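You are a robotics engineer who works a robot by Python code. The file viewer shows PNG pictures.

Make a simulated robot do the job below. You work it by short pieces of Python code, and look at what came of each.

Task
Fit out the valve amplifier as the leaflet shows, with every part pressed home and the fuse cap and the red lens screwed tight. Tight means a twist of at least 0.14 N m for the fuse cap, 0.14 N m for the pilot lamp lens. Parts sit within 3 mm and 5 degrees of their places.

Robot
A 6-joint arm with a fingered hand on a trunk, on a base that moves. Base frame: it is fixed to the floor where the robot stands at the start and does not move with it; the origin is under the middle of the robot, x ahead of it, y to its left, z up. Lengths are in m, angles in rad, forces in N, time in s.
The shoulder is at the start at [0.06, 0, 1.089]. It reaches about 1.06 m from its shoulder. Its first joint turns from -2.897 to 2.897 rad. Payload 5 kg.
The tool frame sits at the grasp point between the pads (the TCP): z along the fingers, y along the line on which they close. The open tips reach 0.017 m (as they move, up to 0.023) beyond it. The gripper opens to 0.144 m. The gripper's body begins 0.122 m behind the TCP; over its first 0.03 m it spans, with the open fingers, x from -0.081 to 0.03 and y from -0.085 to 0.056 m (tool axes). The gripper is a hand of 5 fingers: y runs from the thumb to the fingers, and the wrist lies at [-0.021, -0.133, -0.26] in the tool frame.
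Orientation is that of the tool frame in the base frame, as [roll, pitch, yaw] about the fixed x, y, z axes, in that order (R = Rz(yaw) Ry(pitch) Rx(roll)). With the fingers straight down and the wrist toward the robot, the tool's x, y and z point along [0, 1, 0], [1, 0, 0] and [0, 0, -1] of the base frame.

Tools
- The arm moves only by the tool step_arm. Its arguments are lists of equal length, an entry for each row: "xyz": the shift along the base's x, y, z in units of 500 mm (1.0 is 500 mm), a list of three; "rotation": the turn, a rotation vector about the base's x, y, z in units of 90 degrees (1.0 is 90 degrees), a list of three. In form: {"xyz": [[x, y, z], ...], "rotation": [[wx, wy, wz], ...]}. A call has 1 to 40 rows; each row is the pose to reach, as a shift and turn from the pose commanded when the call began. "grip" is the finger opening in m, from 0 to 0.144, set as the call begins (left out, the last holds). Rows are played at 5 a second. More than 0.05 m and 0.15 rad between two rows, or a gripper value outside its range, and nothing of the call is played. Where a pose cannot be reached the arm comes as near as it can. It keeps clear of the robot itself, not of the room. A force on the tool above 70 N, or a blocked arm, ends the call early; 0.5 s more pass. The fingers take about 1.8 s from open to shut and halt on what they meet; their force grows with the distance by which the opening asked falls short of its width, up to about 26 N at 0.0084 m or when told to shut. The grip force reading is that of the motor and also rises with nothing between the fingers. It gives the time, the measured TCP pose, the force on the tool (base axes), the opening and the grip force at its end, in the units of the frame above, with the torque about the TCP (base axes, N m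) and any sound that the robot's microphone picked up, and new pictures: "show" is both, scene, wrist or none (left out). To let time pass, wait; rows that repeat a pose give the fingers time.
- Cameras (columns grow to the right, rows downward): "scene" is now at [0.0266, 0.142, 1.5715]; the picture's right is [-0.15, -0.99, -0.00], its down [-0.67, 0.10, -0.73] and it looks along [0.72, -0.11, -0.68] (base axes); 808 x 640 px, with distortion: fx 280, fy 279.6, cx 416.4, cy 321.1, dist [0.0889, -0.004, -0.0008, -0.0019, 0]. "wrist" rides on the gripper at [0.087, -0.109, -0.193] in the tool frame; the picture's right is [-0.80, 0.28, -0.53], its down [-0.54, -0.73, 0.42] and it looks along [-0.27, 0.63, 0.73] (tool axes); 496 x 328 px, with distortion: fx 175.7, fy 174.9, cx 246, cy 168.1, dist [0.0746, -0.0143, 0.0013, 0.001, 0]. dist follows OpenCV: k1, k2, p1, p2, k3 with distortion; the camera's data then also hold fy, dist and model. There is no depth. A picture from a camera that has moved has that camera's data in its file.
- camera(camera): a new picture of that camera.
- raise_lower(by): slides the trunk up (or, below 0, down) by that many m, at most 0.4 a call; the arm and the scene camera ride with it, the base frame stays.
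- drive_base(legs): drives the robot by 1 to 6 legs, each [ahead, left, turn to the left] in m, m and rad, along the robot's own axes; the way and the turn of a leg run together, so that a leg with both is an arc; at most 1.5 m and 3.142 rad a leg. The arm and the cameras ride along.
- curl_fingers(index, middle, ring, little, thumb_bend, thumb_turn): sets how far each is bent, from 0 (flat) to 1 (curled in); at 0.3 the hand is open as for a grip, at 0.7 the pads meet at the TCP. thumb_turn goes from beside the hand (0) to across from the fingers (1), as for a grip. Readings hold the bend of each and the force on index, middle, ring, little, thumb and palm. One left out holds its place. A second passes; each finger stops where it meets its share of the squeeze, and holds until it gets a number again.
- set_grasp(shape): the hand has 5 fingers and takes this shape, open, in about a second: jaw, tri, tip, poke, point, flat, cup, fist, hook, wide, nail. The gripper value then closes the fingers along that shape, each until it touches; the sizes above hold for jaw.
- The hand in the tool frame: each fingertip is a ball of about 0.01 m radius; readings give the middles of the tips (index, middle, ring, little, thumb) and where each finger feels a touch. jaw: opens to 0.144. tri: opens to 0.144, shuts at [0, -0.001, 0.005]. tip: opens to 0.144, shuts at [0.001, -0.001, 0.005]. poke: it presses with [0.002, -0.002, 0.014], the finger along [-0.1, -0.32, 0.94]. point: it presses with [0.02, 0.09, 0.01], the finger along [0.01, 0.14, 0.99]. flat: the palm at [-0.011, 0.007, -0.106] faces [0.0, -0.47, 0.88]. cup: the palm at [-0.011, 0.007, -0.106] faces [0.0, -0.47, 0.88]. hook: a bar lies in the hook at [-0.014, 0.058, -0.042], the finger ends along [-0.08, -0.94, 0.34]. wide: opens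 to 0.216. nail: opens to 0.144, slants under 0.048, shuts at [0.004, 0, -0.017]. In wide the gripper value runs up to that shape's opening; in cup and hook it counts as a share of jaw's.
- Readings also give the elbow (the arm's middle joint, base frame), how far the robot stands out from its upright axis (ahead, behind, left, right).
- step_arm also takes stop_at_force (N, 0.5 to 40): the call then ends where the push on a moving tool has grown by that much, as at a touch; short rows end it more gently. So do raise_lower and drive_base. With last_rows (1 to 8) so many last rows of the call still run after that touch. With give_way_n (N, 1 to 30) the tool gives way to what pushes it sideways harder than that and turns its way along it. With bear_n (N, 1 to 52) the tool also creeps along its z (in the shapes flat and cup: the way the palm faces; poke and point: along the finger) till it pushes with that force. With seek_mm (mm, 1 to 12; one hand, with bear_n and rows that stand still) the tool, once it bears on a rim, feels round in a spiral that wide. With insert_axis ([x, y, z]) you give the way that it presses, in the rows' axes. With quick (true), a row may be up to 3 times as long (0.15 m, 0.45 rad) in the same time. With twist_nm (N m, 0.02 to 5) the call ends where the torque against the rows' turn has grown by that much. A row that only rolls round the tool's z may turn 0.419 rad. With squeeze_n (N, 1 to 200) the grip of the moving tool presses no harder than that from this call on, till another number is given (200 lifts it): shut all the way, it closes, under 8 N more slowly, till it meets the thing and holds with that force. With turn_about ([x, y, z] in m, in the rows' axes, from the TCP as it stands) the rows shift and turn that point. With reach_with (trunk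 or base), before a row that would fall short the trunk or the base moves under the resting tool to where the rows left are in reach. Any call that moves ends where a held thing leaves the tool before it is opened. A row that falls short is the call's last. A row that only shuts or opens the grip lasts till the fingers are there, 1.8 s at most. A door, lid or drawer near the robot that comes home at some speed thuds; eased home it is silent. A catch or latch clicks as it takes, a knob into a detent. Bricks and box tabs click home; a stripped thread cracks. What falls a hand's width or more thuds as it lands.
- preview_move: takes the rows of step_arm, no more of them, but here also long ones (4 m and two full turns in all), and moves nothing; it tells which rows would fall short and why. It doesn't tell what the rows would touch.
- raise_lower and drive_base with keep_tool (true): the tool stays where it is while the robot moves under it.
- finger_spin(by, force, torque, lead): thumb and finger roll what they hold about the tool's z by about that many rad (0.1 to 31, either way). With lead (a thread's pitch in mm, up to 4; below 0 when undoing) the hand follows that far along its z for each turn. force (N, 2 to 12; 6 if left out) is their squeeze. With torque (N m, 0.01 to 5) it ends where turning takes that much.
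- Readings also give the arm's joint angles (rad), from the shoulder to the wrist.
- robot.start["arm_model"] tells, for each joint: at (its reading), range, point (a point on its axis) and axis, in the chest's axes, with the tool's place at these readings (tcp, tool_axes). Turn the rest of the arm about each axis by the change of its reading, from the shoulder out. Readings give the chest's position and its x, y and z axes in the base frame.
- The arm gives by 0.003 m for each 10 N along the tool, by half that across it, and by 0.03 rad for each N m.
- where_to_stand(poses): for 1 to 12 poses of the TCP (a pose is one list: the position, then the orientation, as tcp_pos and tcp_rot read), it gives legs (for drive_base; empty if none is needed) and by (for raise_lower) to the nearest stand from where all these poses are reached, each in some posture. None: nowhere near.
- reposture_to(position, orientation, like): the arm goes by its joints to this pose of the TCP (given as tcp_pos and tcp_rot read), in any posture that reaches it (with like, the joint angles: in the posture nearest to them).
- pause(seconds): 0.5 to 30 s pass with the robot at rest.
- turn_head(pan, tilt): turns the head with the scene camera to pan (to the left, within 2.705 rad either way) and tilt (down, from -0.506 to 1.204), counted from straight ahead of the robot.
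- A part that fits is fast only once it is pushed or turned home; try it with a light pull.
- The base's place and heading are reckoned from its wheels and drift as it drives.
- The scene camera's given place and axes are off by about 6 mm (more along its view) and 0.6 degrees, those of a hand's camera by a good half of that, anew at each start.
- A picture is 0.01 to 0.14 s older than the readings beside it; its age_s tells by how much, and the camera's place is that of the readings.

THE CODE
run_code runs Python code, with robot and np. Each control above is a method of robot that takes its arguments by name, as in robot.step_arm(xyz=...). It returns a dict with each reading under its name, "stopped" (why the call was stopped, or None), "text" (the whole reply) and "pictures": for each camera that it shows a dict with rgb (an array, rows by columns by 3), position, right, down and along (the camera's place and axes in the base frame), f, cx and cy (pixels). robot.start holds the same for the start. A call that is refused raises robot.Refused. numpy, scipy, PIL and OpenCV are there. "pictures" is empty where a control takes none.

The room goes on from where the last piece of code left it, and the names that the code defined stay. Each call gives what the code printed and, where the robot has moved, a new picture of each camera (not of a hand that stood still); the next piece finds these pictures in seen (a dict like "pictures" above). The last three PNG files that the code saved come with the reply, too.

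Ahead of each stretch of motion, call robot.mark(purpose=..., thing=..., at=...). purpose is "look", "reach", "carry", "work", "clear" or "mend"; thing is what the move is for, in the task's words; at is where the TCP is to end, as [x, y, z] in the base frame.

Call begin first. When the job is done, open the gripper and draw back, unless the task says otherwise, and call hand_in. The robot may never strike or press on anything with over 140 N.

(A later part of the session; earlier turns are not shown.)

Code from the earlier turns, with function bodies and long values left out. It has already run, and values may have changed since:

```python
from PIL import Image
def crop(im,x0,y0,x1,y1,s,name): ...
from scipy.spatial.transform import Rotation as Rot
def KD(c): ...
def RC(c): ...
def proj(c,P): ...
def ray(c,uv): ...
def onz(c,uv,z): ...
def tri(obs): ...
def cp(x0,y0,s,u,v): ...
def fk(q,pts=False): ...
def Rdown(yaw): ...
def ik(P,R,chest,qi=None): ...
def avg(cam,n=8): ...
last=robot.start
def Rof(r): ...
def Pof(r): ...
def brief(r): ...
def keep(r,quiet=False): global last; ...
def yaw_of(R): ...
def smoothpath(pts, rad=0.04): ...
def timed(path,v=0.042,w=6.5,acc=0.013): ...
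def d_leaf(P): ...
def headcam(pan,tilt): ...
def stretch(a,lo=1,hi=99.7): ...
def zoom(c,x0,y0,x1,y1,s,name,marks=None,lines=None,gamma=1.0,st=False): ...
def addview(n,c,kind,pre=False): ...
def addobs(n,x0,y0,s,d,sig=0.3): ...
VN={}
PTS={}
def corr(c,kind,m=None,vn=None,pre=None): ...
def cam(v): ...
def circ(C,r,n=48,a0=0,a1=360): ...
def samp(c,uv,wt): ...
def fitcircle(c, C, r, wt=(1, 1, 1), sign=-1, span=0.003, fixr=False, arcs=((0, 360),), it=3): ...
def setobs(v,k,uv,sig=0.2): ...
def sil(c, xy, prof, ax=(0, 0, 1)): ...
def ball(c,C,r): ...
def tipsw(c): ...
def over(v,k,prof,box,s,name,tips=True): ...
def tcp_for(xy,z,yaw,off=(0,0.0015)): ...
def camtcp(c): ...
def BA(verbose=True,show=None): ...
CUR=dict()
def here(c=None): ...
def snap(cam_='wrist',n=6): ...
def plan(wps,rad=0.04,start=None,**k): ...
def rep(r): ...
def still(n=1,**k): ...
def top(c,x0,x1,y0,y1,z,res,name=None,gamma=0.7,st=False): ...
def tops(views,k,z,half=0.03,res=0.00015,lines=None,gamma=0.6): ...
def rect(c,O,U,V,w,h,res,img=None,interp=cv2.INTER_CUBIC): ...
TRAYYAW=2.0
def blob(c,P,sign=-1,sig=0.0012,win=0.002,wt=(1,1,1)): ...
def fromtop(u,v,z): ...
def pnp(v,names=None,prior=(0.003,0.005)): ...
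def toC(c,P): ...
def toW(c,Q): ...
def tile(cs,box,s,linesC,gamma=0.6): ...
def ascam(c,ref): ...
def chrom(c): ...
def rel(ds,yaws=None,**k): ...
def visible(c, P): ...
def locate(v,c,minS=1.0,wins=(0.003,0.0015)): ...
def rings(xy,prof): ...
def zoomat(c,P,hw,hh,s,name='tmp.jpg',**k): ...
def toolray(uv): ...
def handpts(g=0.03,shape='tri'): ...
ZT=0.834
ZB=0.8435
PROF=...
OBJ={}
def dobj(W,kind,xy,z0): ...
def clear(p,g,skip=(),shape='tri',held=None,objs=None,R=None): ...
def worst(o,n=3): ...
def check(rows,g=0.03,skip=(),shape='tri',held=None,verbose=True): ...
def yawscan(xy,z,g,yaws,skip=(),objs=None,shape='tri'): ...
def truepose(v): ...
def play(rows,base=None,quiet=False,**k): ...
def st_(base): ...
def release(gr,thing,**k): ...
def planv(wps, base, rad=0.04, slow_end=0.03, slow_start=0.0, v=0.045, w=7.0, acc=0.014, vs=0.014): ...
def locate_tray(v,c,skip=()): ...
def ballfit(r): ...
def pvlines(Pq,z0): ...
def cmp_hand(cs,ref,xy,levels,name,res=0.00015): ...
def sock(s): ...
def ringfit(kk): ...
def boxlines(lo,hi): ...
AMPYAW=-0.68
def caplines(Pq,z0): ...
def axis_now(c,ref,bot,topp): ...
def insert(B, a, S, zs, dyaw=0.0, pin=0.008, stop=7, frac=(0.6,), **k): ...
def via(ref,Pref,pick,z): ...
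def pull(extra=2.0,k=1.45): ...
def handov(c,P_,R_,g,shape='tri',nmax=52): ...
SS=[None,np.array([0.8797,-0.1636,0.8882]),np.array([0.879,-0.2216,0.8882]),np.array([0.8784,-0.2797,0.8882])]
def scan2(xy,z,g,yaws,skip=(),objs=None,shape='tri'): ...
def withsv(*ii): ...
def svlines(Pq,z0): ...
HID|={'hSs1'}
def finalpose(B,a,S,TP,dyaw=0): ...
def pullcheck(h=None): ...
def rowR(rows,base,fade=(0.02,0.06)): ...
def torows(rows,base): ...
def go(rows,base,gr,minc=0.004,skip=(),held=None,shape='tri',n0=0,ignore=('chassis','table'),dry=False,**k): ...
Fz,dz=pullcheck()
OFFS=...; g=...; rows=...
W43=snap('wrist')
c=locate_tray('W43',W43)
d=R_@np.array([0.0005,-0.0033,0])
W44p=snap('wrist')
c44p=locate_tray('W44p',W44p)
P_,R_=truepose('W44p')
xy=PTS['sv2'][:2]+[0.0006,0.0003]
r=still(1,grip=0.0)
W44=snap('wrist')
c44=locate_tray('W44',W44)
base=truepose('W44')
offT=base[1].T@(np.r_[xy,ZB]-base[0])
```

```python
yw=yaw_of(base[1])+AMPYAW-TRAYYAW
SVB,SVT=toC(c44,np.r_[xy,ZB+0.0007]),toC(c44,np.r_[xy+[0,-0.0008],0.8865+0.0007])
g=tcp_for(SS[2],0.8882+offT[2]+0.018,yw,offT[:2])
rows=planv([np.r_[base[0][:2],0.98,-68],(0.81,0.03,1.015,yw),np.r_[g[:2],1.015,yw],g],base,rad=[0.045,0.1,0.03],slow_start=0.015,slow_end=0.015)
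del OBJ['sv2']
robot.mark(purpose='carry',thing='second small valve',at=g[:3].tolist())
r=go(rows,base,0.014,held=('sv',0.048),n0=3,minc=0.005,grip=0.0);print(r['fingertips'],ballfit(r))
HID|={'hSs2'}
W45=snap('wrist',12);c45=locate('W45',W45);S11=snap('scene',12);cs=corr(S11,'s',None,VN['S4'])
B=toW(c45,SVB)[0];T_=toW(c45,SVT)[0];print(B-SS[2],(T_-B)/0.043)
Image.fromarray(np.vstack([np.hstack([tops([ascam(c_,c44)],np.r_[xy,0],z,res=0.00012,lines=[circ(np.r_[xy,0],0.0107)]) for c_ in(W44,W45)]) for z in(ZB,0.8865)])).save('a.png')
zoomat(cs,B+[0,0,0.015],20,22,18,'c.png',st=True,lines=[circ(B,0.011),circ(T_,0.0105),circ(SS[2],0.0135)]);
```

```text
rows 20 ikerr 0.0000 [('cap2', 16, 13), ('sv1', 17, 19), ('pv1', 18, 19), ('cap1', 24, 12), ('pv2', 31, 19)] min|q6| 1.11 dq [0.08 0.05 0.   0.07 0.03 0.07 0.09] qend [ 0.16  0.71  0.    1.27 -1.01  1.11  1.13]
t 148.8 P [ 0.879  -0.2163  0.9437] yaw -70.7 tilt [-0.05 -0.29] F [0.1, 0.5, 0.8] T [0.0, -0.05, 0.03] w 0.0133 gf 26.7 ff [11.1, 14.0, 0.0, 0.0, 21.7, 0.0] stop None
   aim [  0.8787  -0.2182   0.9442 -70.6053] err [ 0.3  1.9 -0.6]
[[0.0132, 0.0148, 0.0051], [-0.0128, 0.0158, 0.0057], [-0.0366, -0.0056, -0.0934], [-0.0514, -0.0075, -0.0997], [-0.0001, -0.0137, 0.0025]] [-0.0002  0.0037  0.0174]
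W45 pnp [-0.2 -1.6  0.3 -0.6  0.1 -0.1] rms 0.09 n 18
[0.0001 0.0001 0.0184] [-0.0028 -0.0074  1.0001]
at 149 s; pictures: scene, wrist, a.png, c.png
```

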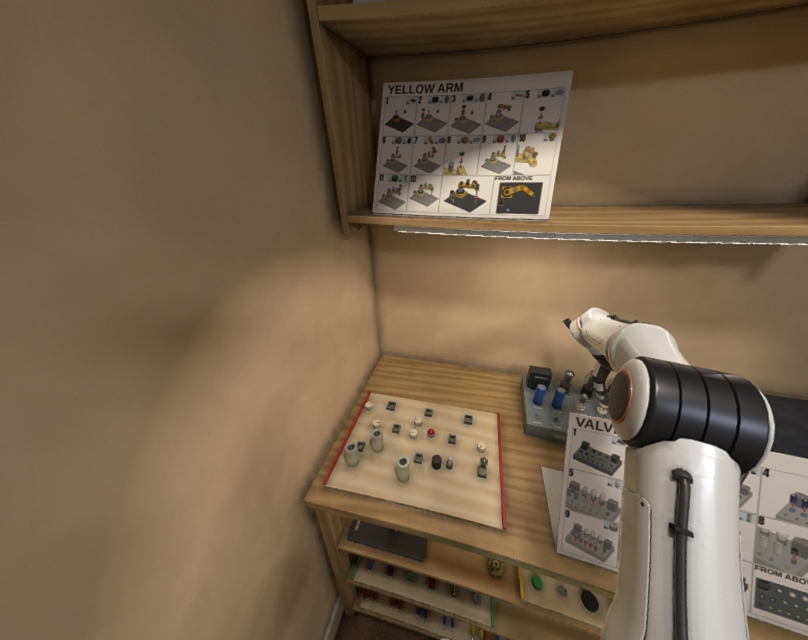

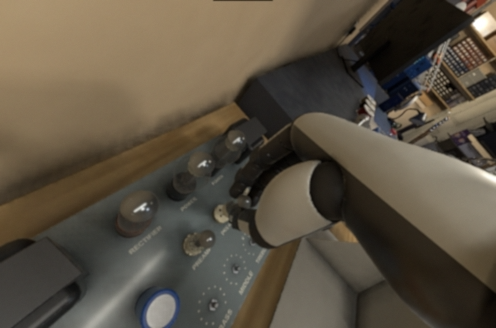

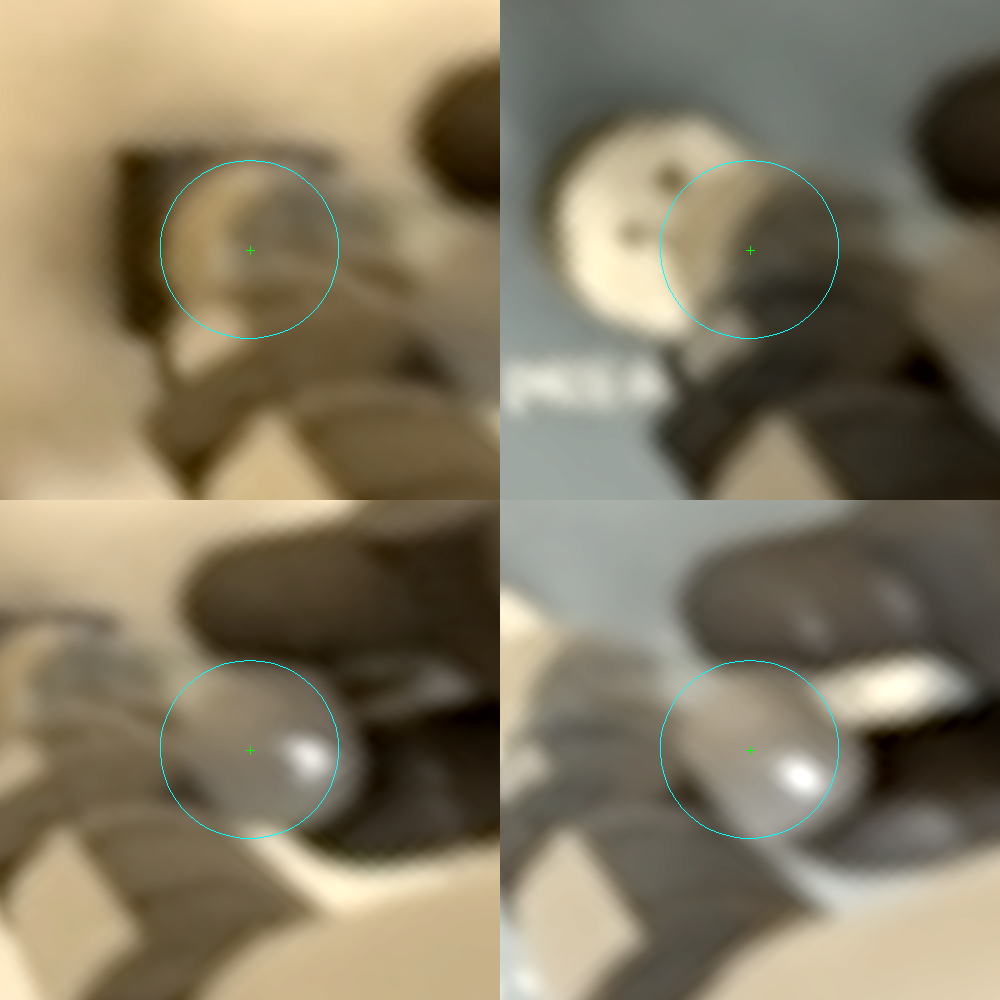

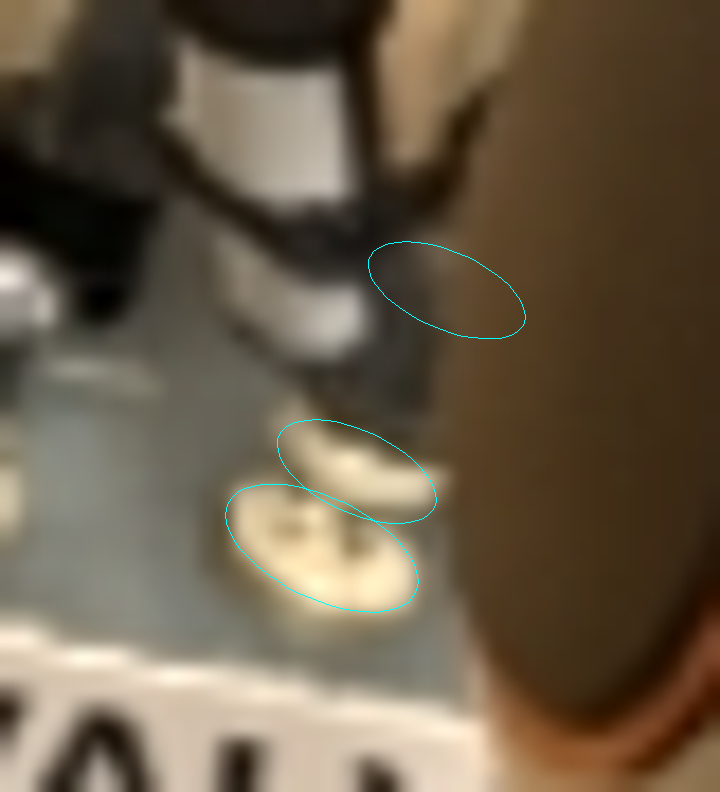

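```python
robot.mark(purpose='work',thing='second small valve',at=(CUR['P']-[0,0,0.018]).tolist())
r=still(3,bear_n=18,seek_mm=2.5,insert_axis=[0,0,-1])
W46=snap('wrist',10);c46=locate('W46',W46);B=toW(c46,SVB)[0];T_=toW(c46,SVT)[0];print(B-SS[2],(T_-B)/0.043)
if 'snap' in str(r.get('heard')):
    Fz,dz=pullcheck()
Image.fromarray(np.hstack([tops([c46],SS[2],z,res=0.00015,lines=[circ(SS[2],0.011)]) for z in(0.8882,0.8882+0.043)])).save('a.png')
```

```text
t 155.9 P [ 0.8818 -0.2192  0.9247] yaw -67.1 tilt [-0.09  0.71] F [-0.07, 0.39, 5.6] T [-0.01, 0.03, 0.03] w 0.0138 gf 25.9 ff [12.9, 16.6, 0.0, 0.0, 22.4, 0.0] stop stopped in row 3: it sank and bears again, or is held from two sides; the commanded pose is now the measured one
    {'the tool went since the first touch': [-0.0002, -0.0016, -0.0107], 'heard': 'snap', 'stopped in row 3': 'it sank and bears again, or is held from two sides; the commanded pose is now the measured one'}
W46 pnp [-2.2 -0.6 -0.6 -0.8  0.5 -1.3] rms 0.08 n 18
[ 0.001  -0.0011 -0.0015] [-0.0009 -0.0248  0.9999]
t 156.8 P [ 0.8815 -0.2193  0.925 ] yaw -67.1 tilt [-0.13  0.8 ] F [-0.3, 0.7, -4.4] T [0.02, 0.04, 0.05] w 0.0137 gf 25.5 ff [13.1, 15.1, 0.1, 0.0, 21.4, 0.0] stop None
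pull: Fz -4.4, hand rose 0.3 mm of 3.5
at 157 s; pictures: scene, wrist, a.png
```

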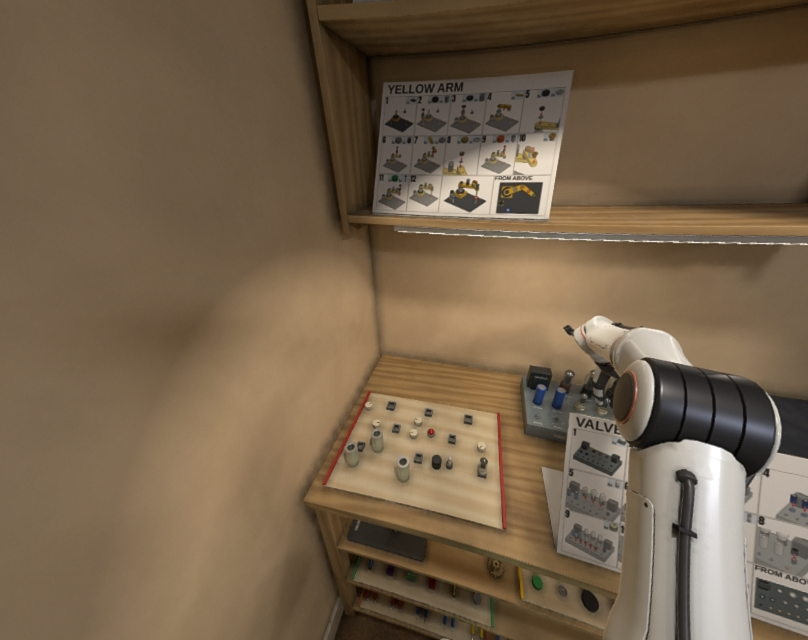

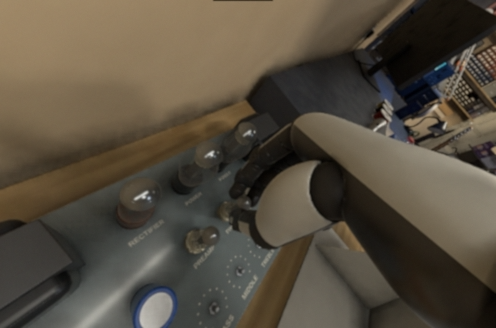

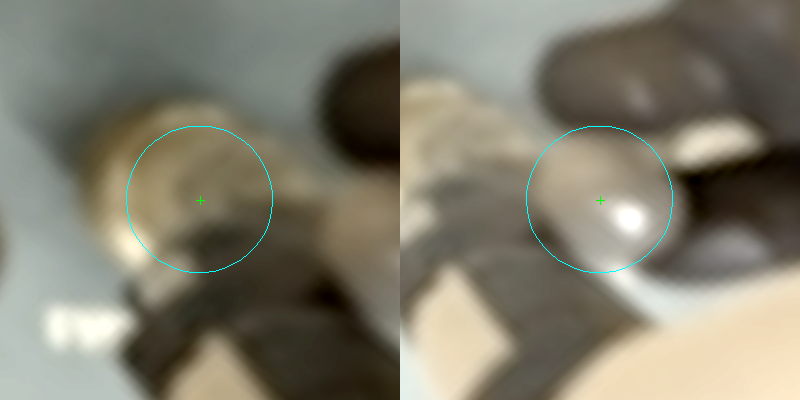

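```python
r=release(0.024,'second small valve')
OBJ['sv2']=('sv',SS[2][:2],0.8882)
W47=snap('wrist');c47=locate('W47',W47);base=truepose('W47')
g=tcp_for(PTS['sv3']+[0.0004,0.0003,0],0.882,-76,OFFS)
rows=planv([np.r_[base[0][:2],1.0,-68],(0.80,0.05,1.0,-73),np.r_[g[:2],0.965,-76],g],base,rad=[0.03,0.1,0.04],slow_start=0.02)
robot.mark(purpose='reach',thing='third small valve',at=g[:3].tolist())
r=go(rows,base,0.033,minc=0.001,grip=0.033)
W48=snap('wrist');c=locate_tray('W48',W48)
P_,R_=truepose('W48');print('true',P_,'part in tool',R_.T@(np.r_[PTS['sv3'][:2],P_[2]]-P_))
cmp_hand([W48],c,PTS['sv3'][:2],[(ZB,.011),(0.8865,.0105)],'a.png',res=0.00012)
```

```text
t 159.2 P [ 0.8807 -0.2203  0.9249] yaw -67.3 tilt [-0.1   0.68] F [0.02, 0.47, 0.07] T [-0.01, -0.01, -0.01] w 0.0221 gf 0.1 ff [0.0, 0.0, 0.0, 0.0, 0.1, 0.0] stop None
W47 pnp [-1.2  0.1 -0.4 -0.1  0.4  0. ] rms 0.06 n 17
rows 19 ikerr 0.0000 [('sv3', 5, 17), ('sv2', 7, 0), ('sv1', 9, 0), ('pv1', 9, 0), ('pv2', 33, 1)] min|q6| 1.02 dq [0.07 0.06 0.   0.11 0.03 0.07 0.1 ] qend [-0.56  0.32  0.    2.06 -1.06  1.3   1.95]
t 163.6 P [0.6161 0.1234 0.885 ] yaw -76.0 tilt [ 0.22 -0.08] F [0.4, -0.3, 0.3] T [0.03, -0.03, -0.02] w 0.0307 gf 0.2 ff [0.0, 0.0, 0.0, 0.1, 0.0, 0.0] stop None
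   aim [  0.6152   0.1221   0.882  -76.    ] err [0.8 1.3 3. ]
W48 pnp [-1.4 -1.1  0.4 -0.1  0.  -0.3] rms 0.03 n 1 ['k5']
true [0.6147 0.1222 0.8855] part in tool [-0.001   0.0035  0.    ]
at 164 s; pictures: scene, wrist, a.png
```

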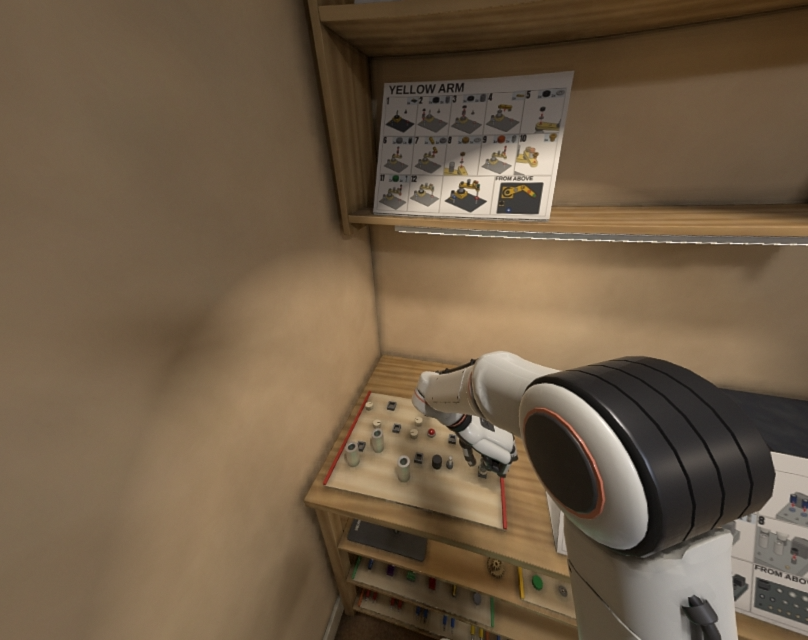

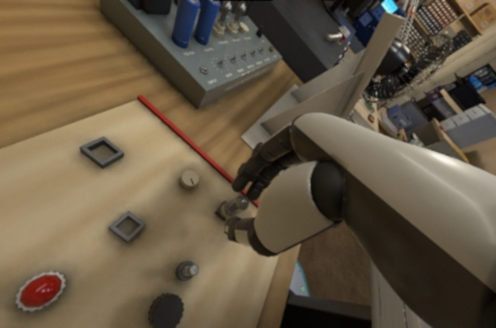

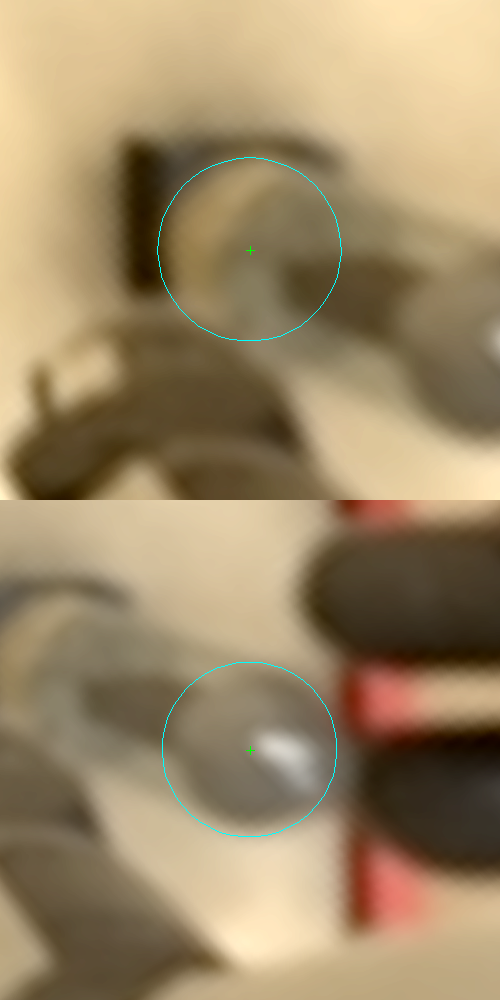

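```python
d=R_@np.array([0.0,0.0006,0]);d[2]=-0.003
r=rel([d]*6,grip=0.0);print(r['fingertips'],ballfit(r))
xy=PTS['sv3'][:2]+[0.0002,-0.0005]
W49=snap('wrist');c49=locate_tray('W49',W49)
base=truepose('W49');offT=base[1].T@(np.r_[xy,ZB]-base[0]);print(offT,yaw_of(base[1]))
assert 0.008<r['width']<0.02
yw=yaw_of(base[1])+AMPYAW-TRAYYAW
g=tcp_for(SS[3],0.8882+offT[2]+0.018,yw,offT[:2])
rows=planv([np.r_[base[0][:2],0.97,-76],(0.80,0.05,1.015,yw),np.r_[g[:2],1.015,yw],g],base,rad=[0.04,0.09,0.03],slow_start=0.015,slow_end=0.015)
del OBJ['sv3']
robot.mark(purpose='carry',thing='third small valve',at=g[:3].tolist())
r=go(rows,base,0.014,held=('sv',0.048),n0=3,minc=0.005,grip=0.0);print(r['fingertips'],ballfit(r))
HID|={'hSs3'}
W50=snap('wrist',12);c50=locate('W50',W50)
SVB,SVT=toC(c49,np.r_[xy,ZB+0.0007]),toC(c49,np.r_[xy,0.8865+0.0007])
B=toW(c50,SVB)[0];T_=toW(c50,SVT)[0];print(B-SS[3],(T_-B)/0.043)
Image.fromarray(np.vstack([np.hstack([tops([ascam(c_,c49)],np.r_[xy,0],z,res=0.00012,lines=[circ(np.r_[xy,0],0.0107)]) for c_ in(W49,W50)]) for z in(ZB,0.8865)])).save('a.png')
```

```text
t 165.8 P [0.6156 0.1235 0.8818] yaw -76.0 tilt [ 0.18 -0.08] F [0.13, -0.11, -0.01] T [-0.02, -0.01, 0.0] w 0.0078 gf 18.4 ff [9.2, 7.2, 0.0, 0.0, 17.5, 0.1] stop None
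[[0.0132, 0.0144, 0.0061], [-0.0127, 0.016, 0.0054], [-0.0352, -0.0081, -0.0922], [-0.0517, -0.0088, -0.1002], [-0.001, -0.0164, 0.0039]] [-0.0006  0.0021  0.0185]
W49 pnp [-1.1 -1.8  0.7 -0.2 -0.1 -0.4] rms 0.04 n 1 ['k5']
[-0.0007  0.0034  0.039 ] -76.0012034138106
Traceback (most recent call last):
  File "code84", line 7, in <module>
    assert 0.008<r['width']<0.02
           ^^^^^^^^^^^^^^^^^^^^^
AssertionError
at 166 s; pictures: scene, wrist
```

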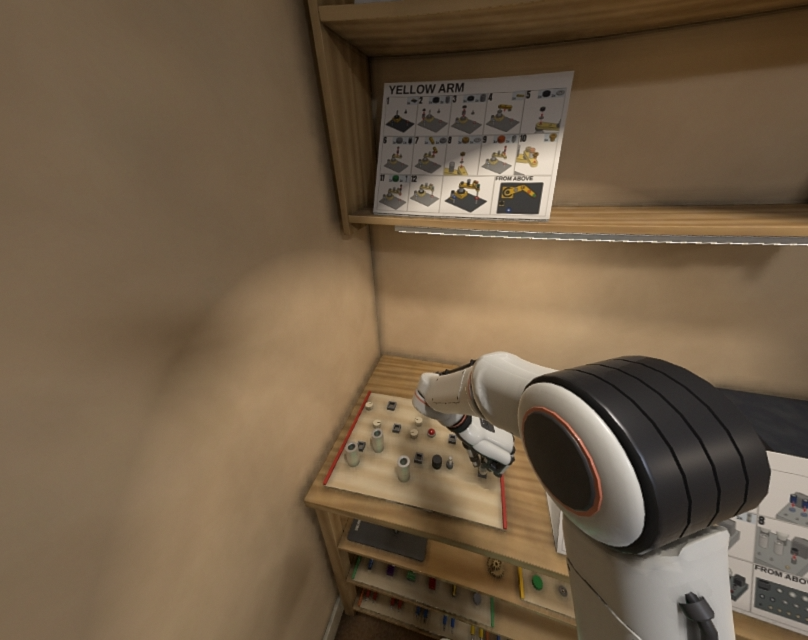

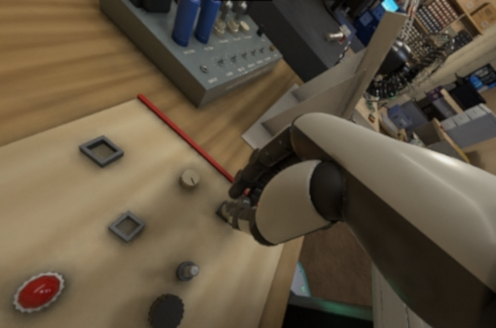

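```python
yw=yaw_of(base[1])+AMPYAW-TRAYYAW
g=tcp_for(SS[3],0.8882+offT[2]+0.018,yw,offT[:2])
rows=planv([np.r_[base[0][:2],0.97,-76],(0.80,0.05,1.015,yw),np.r_[g[:2],1.015,yw],g],base,rad=[0.04,0.09,0.03],slow_start=0.015,slow_end=0.015)
del OBJ['sv3']
robot.mark(purpose='carry',thing='third small valve',at=g[:3].tolist())
r=go(rows,base,0.014,held=('sv',0.048),n0=3,minc=0.005,grip=0.0);print(r['fingertips'],ballfit(r))
HID|={'hSs3'}
W50=snap('wrist',12);c50=locate('W50',W50)
SVB,SVT=toC(c49,np.r_[xy,ZB+0.0007]),toC(c49,np.r_[xy,0.8865+0.0007])
B=toW(c50,SVB)[0];T_=toW(c50,SVT)[0];print(B-SS[3],(T_-B)/0.043)
Image.fromarray(np.vstack([np.hstack([tops([ascam(c_,c49)],np.r_[xy,0],z,res=0.00012,lines=[circ(np.r_[xy,0],0.0107)]) for c_ in(W49,W50)]) for z in(ZB,0.8865)])).save('a.png')
```

```text
rows 19 ikerr 0.0000 [('sv2', 16, 18), ('T2b', 18, 18), ('T2', 21, 18), ('cap2', 22, 11), ('sv1', 29, 12)] min|q6| 1.22 dq [0.07 0.07 0.   0.13 0.02 0.08 0.1 ] qend [ 0.23  0.79  0.    1.14 -1.03  1.22  1.12]
t 170.8 P [ 0.88   -0.2741  0.9454] yaw -78.6 tilt [-0.03 -0.06] F [0.9, 0.3, -0.3] T [-0.05, 0.03, 0.0] w 0.0067 gf 25.8 ff [15.5, 12.2, 0.0, 0.0, 24.4, 0.0] stop None
   aim [  0.8784  -0.2762   0.9452 -78.6812] err [1.5 2.1 0.2]
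[[0.0135, 0.0144, 0.0071], [-0.0134, 0.0154, 0.0046], [-0.0356, -0.0058, -0.0927], [-0.0517, -0.0088, -0.1002], [0.0005, -0.0147, 0.003]] [-0.0004  0.0031  0.0179]
W50 pnp [-0.8 -1.5 -0.2 -1.   0.3 -0.8] rms 0.09 n 16
[0.0008 0.0005 0.0187] [0.004  0.0004 1.    ]
at 171 s; pictures: scene, wrist, a.png
```

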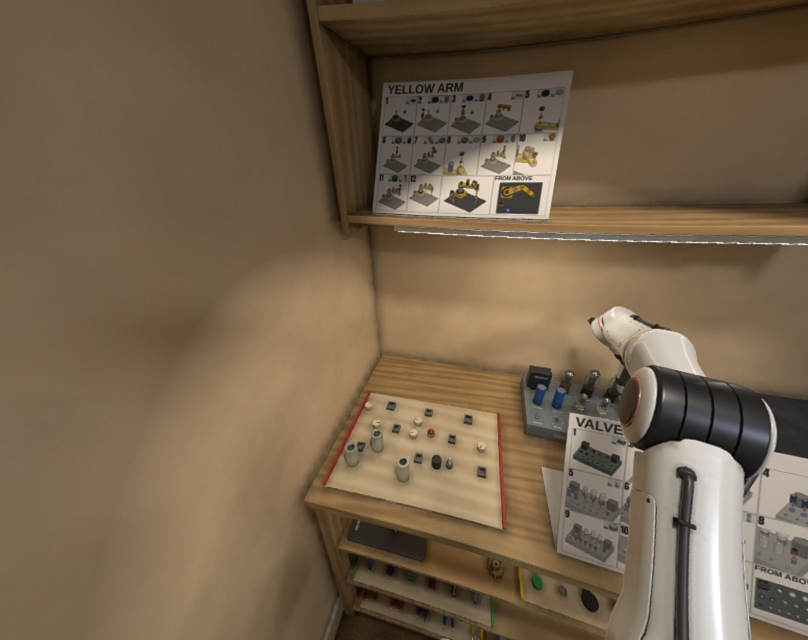

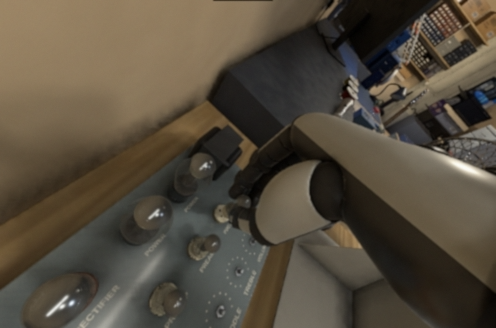

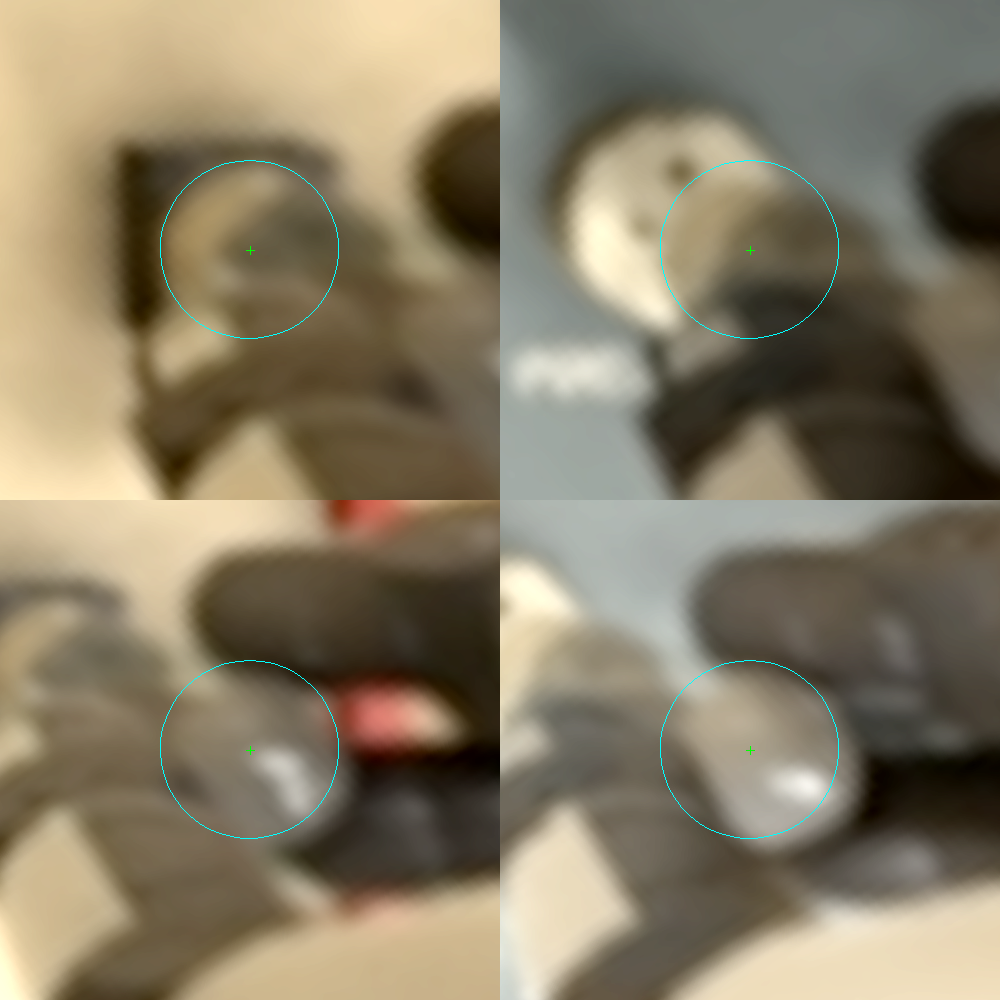

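```python
robot.mark(purpose='work',thing='third small valve',at=(CUR['P']-[0,0,0.018]).tolist())
r=rel([[0.001,-0.001,-0.005]])
r=still(3,bear_n=18,seek_mm=2.5,insert_axis=[0,0,-1])
W51=snap('wrist',10);c51=locate('W51',W51);B=toW(c51,SVB)[0];T_=toW(c51,SVT)[0];print(B-SS[3],(T_-B)/0.043)
if 'snap' in str(r.get('heard')):
    Fz,dz=pullcheck()
Image.fromarray(np.vstack([np.hstack([tops([c51],SS[i],z,res=0.00015,lines=[circ(SS[i],0.011)]) for i in(1,2,3)]) for z in(0.8882,0.8882+0.043)])).save('a.png')
```

```text
t 171.4 P [ 0.8817 -0.2767  0.9404] yaw -78.5 tilt [ 0.04 -0.13] F [-1.4, -0.7, 0.5] T [0.0, 0.02, -0.01] w 0.0067 gf 26.0 ff [13.9, 11.1, 0.0, 0.0, 24.5, 0.0] stop None
t 174.8 P [ 0.8828 -0.2764  0.9254] yaw -80.2 tilt [-0.99 -0.46] F [-0.45, 0.32, 6.09] T [-0.02, 0.02, 0.0] w 0.0084 gf 25.9 ff [17.2, 14.8, 0.1, 0.0, 26.6, 0.0] stop stopped in row 3: it sank and bears again, or is held from two sides; the commanded pose is now the measured one
    {'the tool went since the first touch': [0.0007, 0.0003, -0.0099], 'heard': 'snap', 'stopped in row 3': 'it sank and bears again, or is held from two sides; the commanded pose is now the measured one'}
W51 pnp [-1.4 -0.7 -0.2 -0.6  0.3 -0.1] rms 0.11 n 14
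[ 0.0021 -0.0012 -0.0013] [0.0206 0.0069 0.9998]
t 175.5 P [ 0.8816 -0.2756  0.9261] yaw -80.3 tilt [-1.14 -0.36] F [-2.0, -0.1, -3.9] T [0.02, 0.04, -0.07] w 0.0074 gf 24.9 ff [17.1, 18.0, 0.0, 0.1, 22.7, 0.1] stop None
pull: Fz -3.9, hand rose 0.7 mm of 3.5
at 176 s; pictures: scene, wrist, a.png
```

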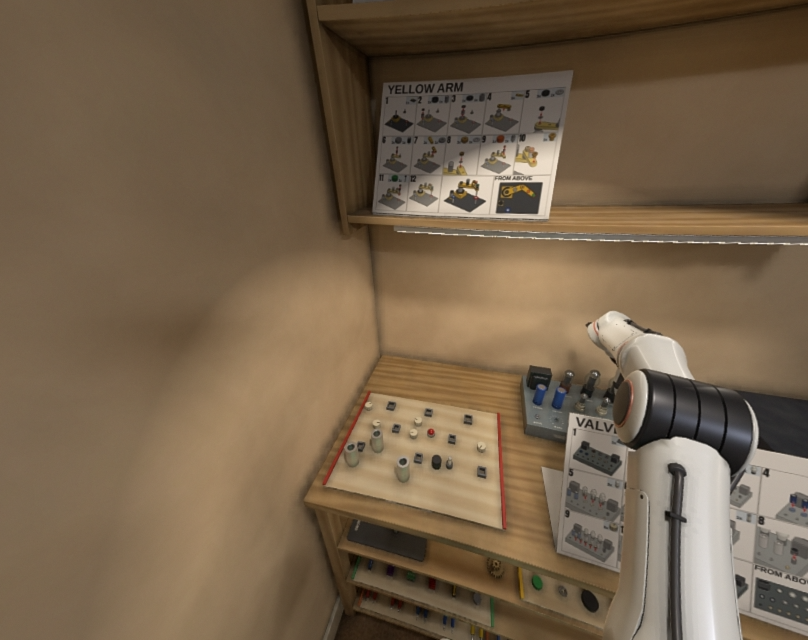

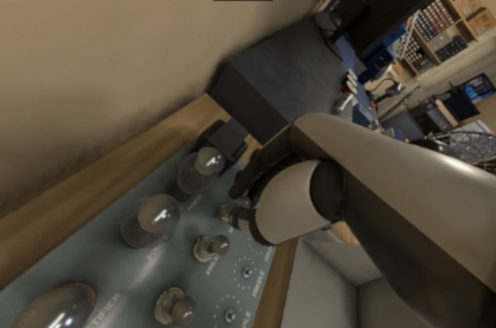

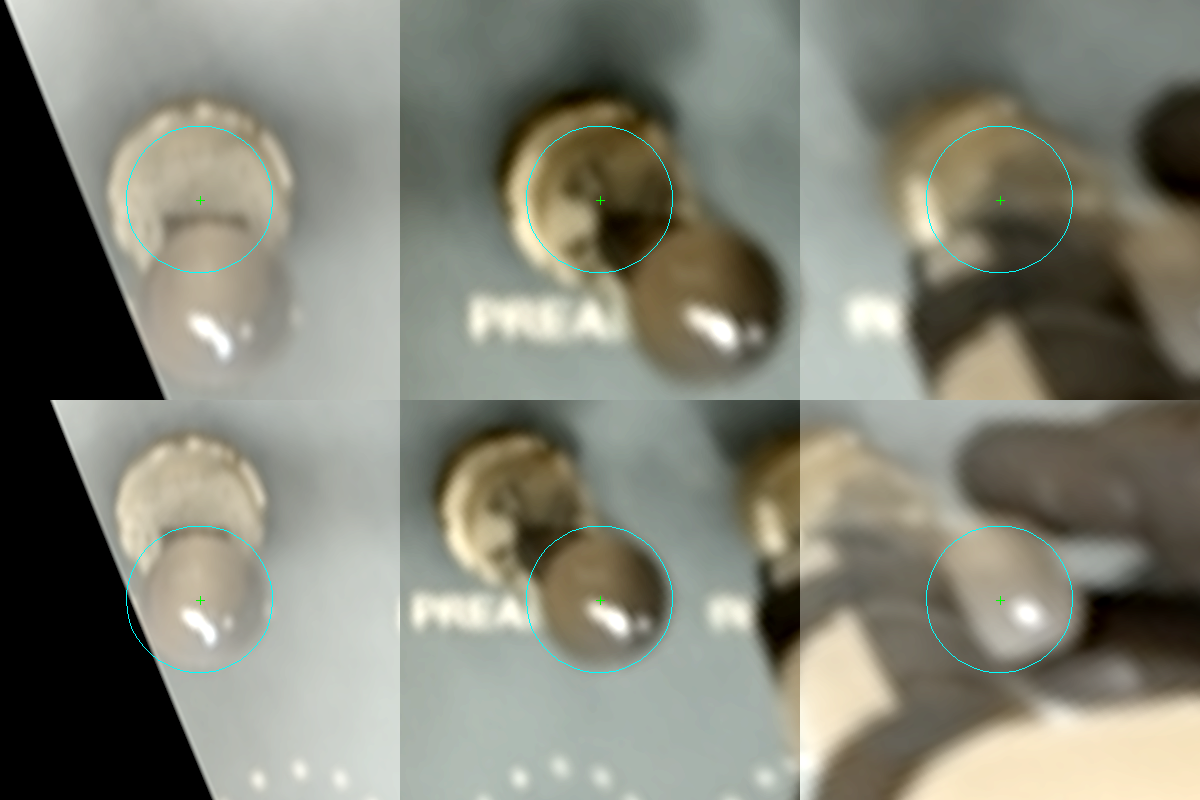

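```python
r=release(0.024,'third small valve')
OBJ['sv3']=('sv',SS[3][:2],0.8882)
W52=snap('wrist');c52=locate('W52',W52)
def withsh(*ii):
    O=dict(OBJ)
    for i in ii: O['S%d'%i]=('sh',SS[i][:2],0.8766)
    return O
ys=(-120,-105,-90,-75,-65,-55,-45,-30,-15,0,15,30,45,55,65)
for i,pre in ((1,()),(1,(2,)),(2,()),(2,(1,)),(2,(3,)),(2,(1,3)),(3,()),(3,(2,))):
    print('shield',i,'with',pre);scan2(SS[i],0.938,0.039,ys,skip=['sv%d'%i],objs=withsh(*pre))
Image.fromarray(np.hstack([zoomat(cam(v),PTS[k]-[0,0,0.03],45,45,6,st=True,lines=[circ(PTS[k]-[0,0,dz],0.0178) for dz in(0,0.064)])[0] for v,k in(('W24','sh1'),('W24','sh2'))])).save('a.png')
Image.fromarray(np.hstack([tops([v],k,PTS[k][2],res=0.00012,lines=[circ(PTS[k],0.0178)]) for v,k in(('W24','sh3'),('W44','sh2'),('W25','sh1'))])).save('b.png')
```

```text
t 177.8 P [ 0.8816 -0.2759  0.9258] yaw -80.3 tilt [-1.1  -0.51] F [-0.54, -0.35, -0.12] T [0.01, 0.04, 0.01] w 0.024 gf 0.1 ff [0.1, 0.0, 0.0, 0.0, 0.0, 0.0] stop None
W52 pnp [-1.  -1.2 -0.5 -0.1  0.4  0.9] rms 0.07 n 14
shield 1 with ()
   [(-120, 'bwall', -2), (-105, 'sv2', 1), (-90, 'cap2', 3), (-75, 'sv2', 1), (-65, 'sv2', 2), (-55, 'pv2', 2), (-45, 'pv2', -2), (-30, 'pv2', 0), (-15, 'pv2', -3), (0, 'pv2', 2), (15, 'rect', 2), (30, 'rect', 3), (45, 'rect', 3), (55, 'rect', 7), (65, 'cap2', 2)]
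shield 1 with (2,)
   [(-120, 'S2', -7), (-105, 'S2', -7), (-90, 'S2', -5), (-75, 'S2', -7), (-65, 'S2', -7), (-55, 'S2', -5), (-45, 'pv2', -2), (-30, 'pv2', 0), (-15, 'pv2', -3), (0, 'pv2', 2), (15, 'rect', 2), (30, 'rect', 3), (45, 'rect', 3), (55, 'S2', 6), (65, 'S2', 0)]
shield 2 with ()
   [(-120, 'bwall', -1), (-105, 'sv3', 1), (-90, 'sv1', 5), (-75, 'sv3', 1), (-65, 'sv3', 2), (-55, 'pv1', 3), (-45, 'pv1', 1), (-30, 'pv1', 4), (-15, 'pv1', 1), (0, 'pv2', -5), (15, 'pv2', -3), (30, 'pv2', -6), (45, 'pv2', -1), (55, 'pv2', 4), (65, 'sv1', 2)]
shield 2 with (1,)
   [(-120, 'bwall', -1), (-105, 'S1', -4), (-90, 'S1', -7), (-75, 'S1', -4), (-65, 'S1', 1), (-55, 'pv1', 3), (-45, 'pv1', 1), (-30, 'pv1', 4), (-15, 'pv1', 1), (0, 'pv2', -5), (15, 'pv2', -3), (30, 'pv2', -6), (45, 'pv2', -1), (55, 'S1', -6), (65, 'S1', -7)]
shield 2 with (3,)
   [(-120, 'S3', -7), (-105, 'S3', -7), (-90, 'S3', -5), (-75, 'S3', -7), (-65, 'S3', -7), (-55, 'S3', -5), (-45, 'S3', 1), (-30, 'pv1', 4), (-15, 'pv1', 1), (0, 'pv2', -5), (15, 'pv2', -3), (30, 'pv2', -6), (45, 'pv2', -1), (55, 'pv2', 4), (65, 'S3', 0)]
shield 2 with (1, 3)
   [(-120, 'S3', -7), (-105, 'S3', -7), (-90, 'S1', -7), (-75, 'S3', -7), (-65, 'S3', -7), (-55, 'S3', -5), (-45, 'S3', 1), (-30, 'pv1', 4), (-15, 'pv1', 1), (0, 'pv2', -5), (15, 'pv2', -3), (30, 'pv2', -6), (45, 'pv2', -1), (55, 'S1', -6), (65, 'S1', -7)]
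shield 3 with ()
   [(-120, 'bwall', 0), (-105, 'sv2', 7), (-90, 'sv2', 5), (-75, 'T2b', 7), (-65, 'T2b', 3), (-55, 'T2b', 2), (-45, 'T2', 0), (-30, 'T2b', 2), (-15, 'pv1', -3), (0, 'pv1', -8), (15, 'pv1', -5), (30, 'pv1', -7), (45, 'pv1', 0), (55, 'sv2', 6), (65, 'sv2', 2)]
shield 3 with (2,)
   [(-120, 'bwall', 0), (-105, 'S2', -4), (-90, 'S2', -6), (-75, 'S2', -3), (-65, 'S2', 1), (-55, 'T2b', 2), (-45, 'T2', 0), (-30, 'T2b', 2), (-15, 'pv1', -3), (0, 'pv1', -8), (15, 'pv1', -5), (30, 'pv1', -7), (45, 'pv1', 0), (55, 'S2', -5), (65, 'S2', -7)]
at 178 s; pictures: scene, wrist, a.png, b.png
```

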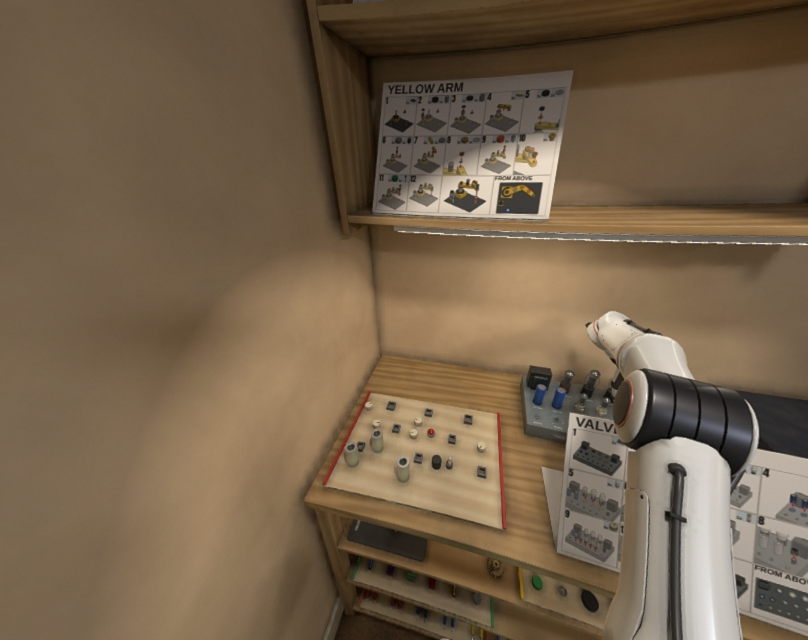

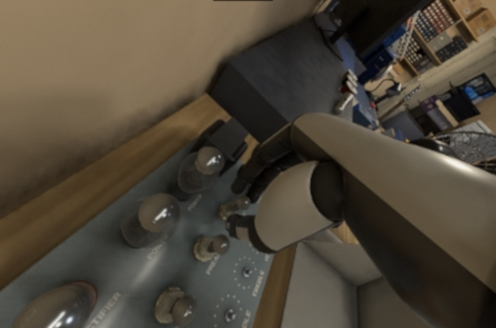

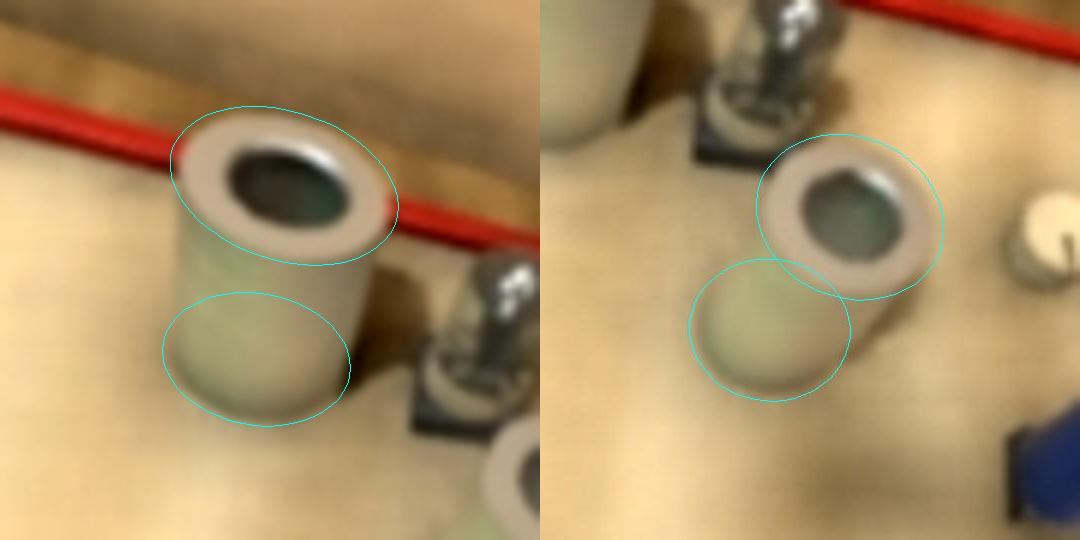

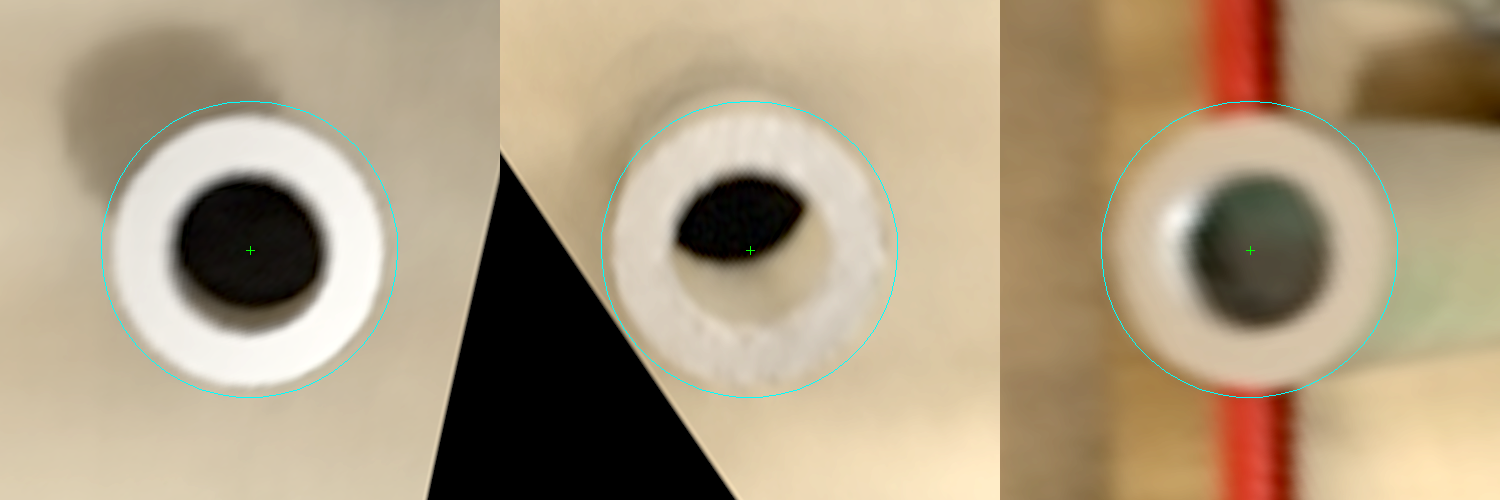

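```python
PROF['sh']=[(0,.0168),(.064,.0168)]
base=truepose('W52');OFFH=(-0.001,0.0003)
g=tcp_for(PTS['sh3'],0.892,-72,OFFH)
rows=planv([np.r_[base[0][:2],1.0,-79],(0.80,0.05,1.0,-75),np.r_[g[:2],0.965,-72],g],base,rad=[0.03,0.1,0.04],slow_start=0.02)
robot.mark(purpose='reach',thing='first shield',at=g[:3].tolist())
go(rows[:5],base,0.036,dry=True)
xyz,rot=torows(rows,base)
go(rows,base,0.05,dry=True,n0=5);
```

```text
rows 5 ikerr 0.0000 [('sv2', 3, 0), ('sv3', 7, 0), ('T2b', 7, 0), ('T2', 16, 0), ('pv1', 33, 1)] min|q6| 1.25 dq [0.06 0.06 0.   0.1  0.02 0.03 0.07] qend [ 0.13  0.66  0.    1.21 -1.05  1.33  1.11]
rows 23 ikerr 0.0000 [('sh3', 10, 22), ('cap2', 40, 7), ('fcap', 41, 22), ('cap1', 45, 8), ('sv1', 47, 6)] min|q6| 1.25 dq [0.08 0.06 0.   0.1  0.03 0.05 0.07] qend [-0.94  0.5   0.    1.75 -1.    1.6   1.96]
at 178 s; pictures: none, as the robot has not moved
```

```python
def approach(key,yaw,zg,off,wps,rad,base,gr0,gr1,hov=0.05,fit=None,shape='tri',**k):
    g=tcp_for(PTS[key],zg,yaw,off);h=g+[0,0,hov,0]
    rows=planv(list(wps)+[h],base,rad=rad,slow_start=0.015,slow_end=0.001)
    go(rows,base,gr0,minc=0.001,shape=shape,**k)
    return g
NV=[52]
def nv(): NV[0]+=1;return 'W%d'%NV[0]
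def shield_xy(c,k):
    C,rr,e=fitcircle(c,PTS[k],0.0095,(-1,0,-0.5));C2,r2,e2=fitcircle(c,PTS[k],0.0165,(1,0,1),span=0.002);print(k,'inner',C[:2]-PTS[k][:2],round(rr,4),round(e,5),'outer',C2[:2]-PTS[k][:2],round(r2,4),round(e2,5))
g=approach('sh3',-72,0.892,OFFH,[np.r_[base[0][:2],1.0,-79],(0.80,0.05,1.0,-75),(0.575,0.30,0.975,-72)],[0.03,0.1,0.03],base,0.024,0.048)
v=nv();c=locate_tray(v,snap('wrist'),skip=['sh3']);shield_xy(c,'sh3');base=truepose(v)
rows=planv([g],base,slow_end=0.02,vs=0.012)
r=go(rows,base,0.048,grip=0.048)
v=nv();Wp=snap('wrist');c=locate_tray(v,Wp,skip=['sh3']);shield_xy(c,'sh3')
P_,R_=truepose(v);print('true',P_,'part in tool',R_.T@(np.r_[PTS['sh3'][:2],P_[2]]-P_))
cmp_hand([Wp],c,PTS['sh3'][:2],[(ZT,.0165),(0.898,.0165)],'a.png',res=0.00012)
```

```text
rows 21 ikerr 0.0000 [('sv3', 2, 0), ('sv2', 6, 0), ('T2b', 8, 0), ('T2', 16, 0), ('sh3', 30, 20)] min|q6| 1.25 dq [0.08 0.07 0.   0.1  0.02 0.04 0.07] qend [-0.94  0.43  0.    1.72 -1.04  1.71  1.86]
t 183.2 P [0.5579 0.3224 0.9447] yaw -72.1 tilt [ 0.02 -0.22] F [0.5, -0.2, -0.3] T [0.02, -0.01, 0.05] w 0.0238 gf 0.1 ff [0.0, 0.0, 0.1, 0.1, 0.0, 0.0] stop None
   aim [  0.5557   0.3211   0.942  -72.    ] err [2.2 1.3 2.7]
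W53 pnp [-1.4 -1.4  0.1  1.4 -0.1  1.3] rms 0.07 n 4 ['k2', 'k3', 'k4', 'sh2']
sh3 inner [-0.0006  0.0006] 0.0099 0.00015 outer [-0.0009  0.0002] 0.0166 8e-05
rows 5 ikerr 0.0000 [('sh3', 9, 4), ('fcap', 41, 4), ('lwall', 53, 0), ('sh2', 62, 4), ('fuse', 71, 4)] min|q6| 1.59 dq [0.   0.02 0.   0.01 0.01 0.04 0.03] qend [-0.93  0.5   0.    1.76 -1.    1.59  1.96]
t 184.6 P [0.5584 0.3225 0.8919] yaw -72.0 tilt [0.35 0.2 ] F [1.3, 0.0, -0.4] T [-0.01, 0.01, 0.02] w 0.0462 gf 0.1 ff [0.0, 0.0, 0.1, 0.0, 0.1, 0.1] stop None
   aim [  0.5557   0.3211   0.892  -72.    ] err [ 2.8  1.4 -0.1]
W54 pnp [-3.  -1.5  0.4  2.3  0.8  0.6] rms 0.07 n 4 ['k2', 'k3', 'k4', 'sh2']
sh3 inner [0.0004 0.0008] 0.0097 0.00021 outer [ 0.0029 -0.0026] 0.018 9e-05
true [0.5554 0.3211 0.8923] part in tool [-0.0007  0.0004 -0.    ]
at 185 s; pictures: scene, wrist, a.png
```

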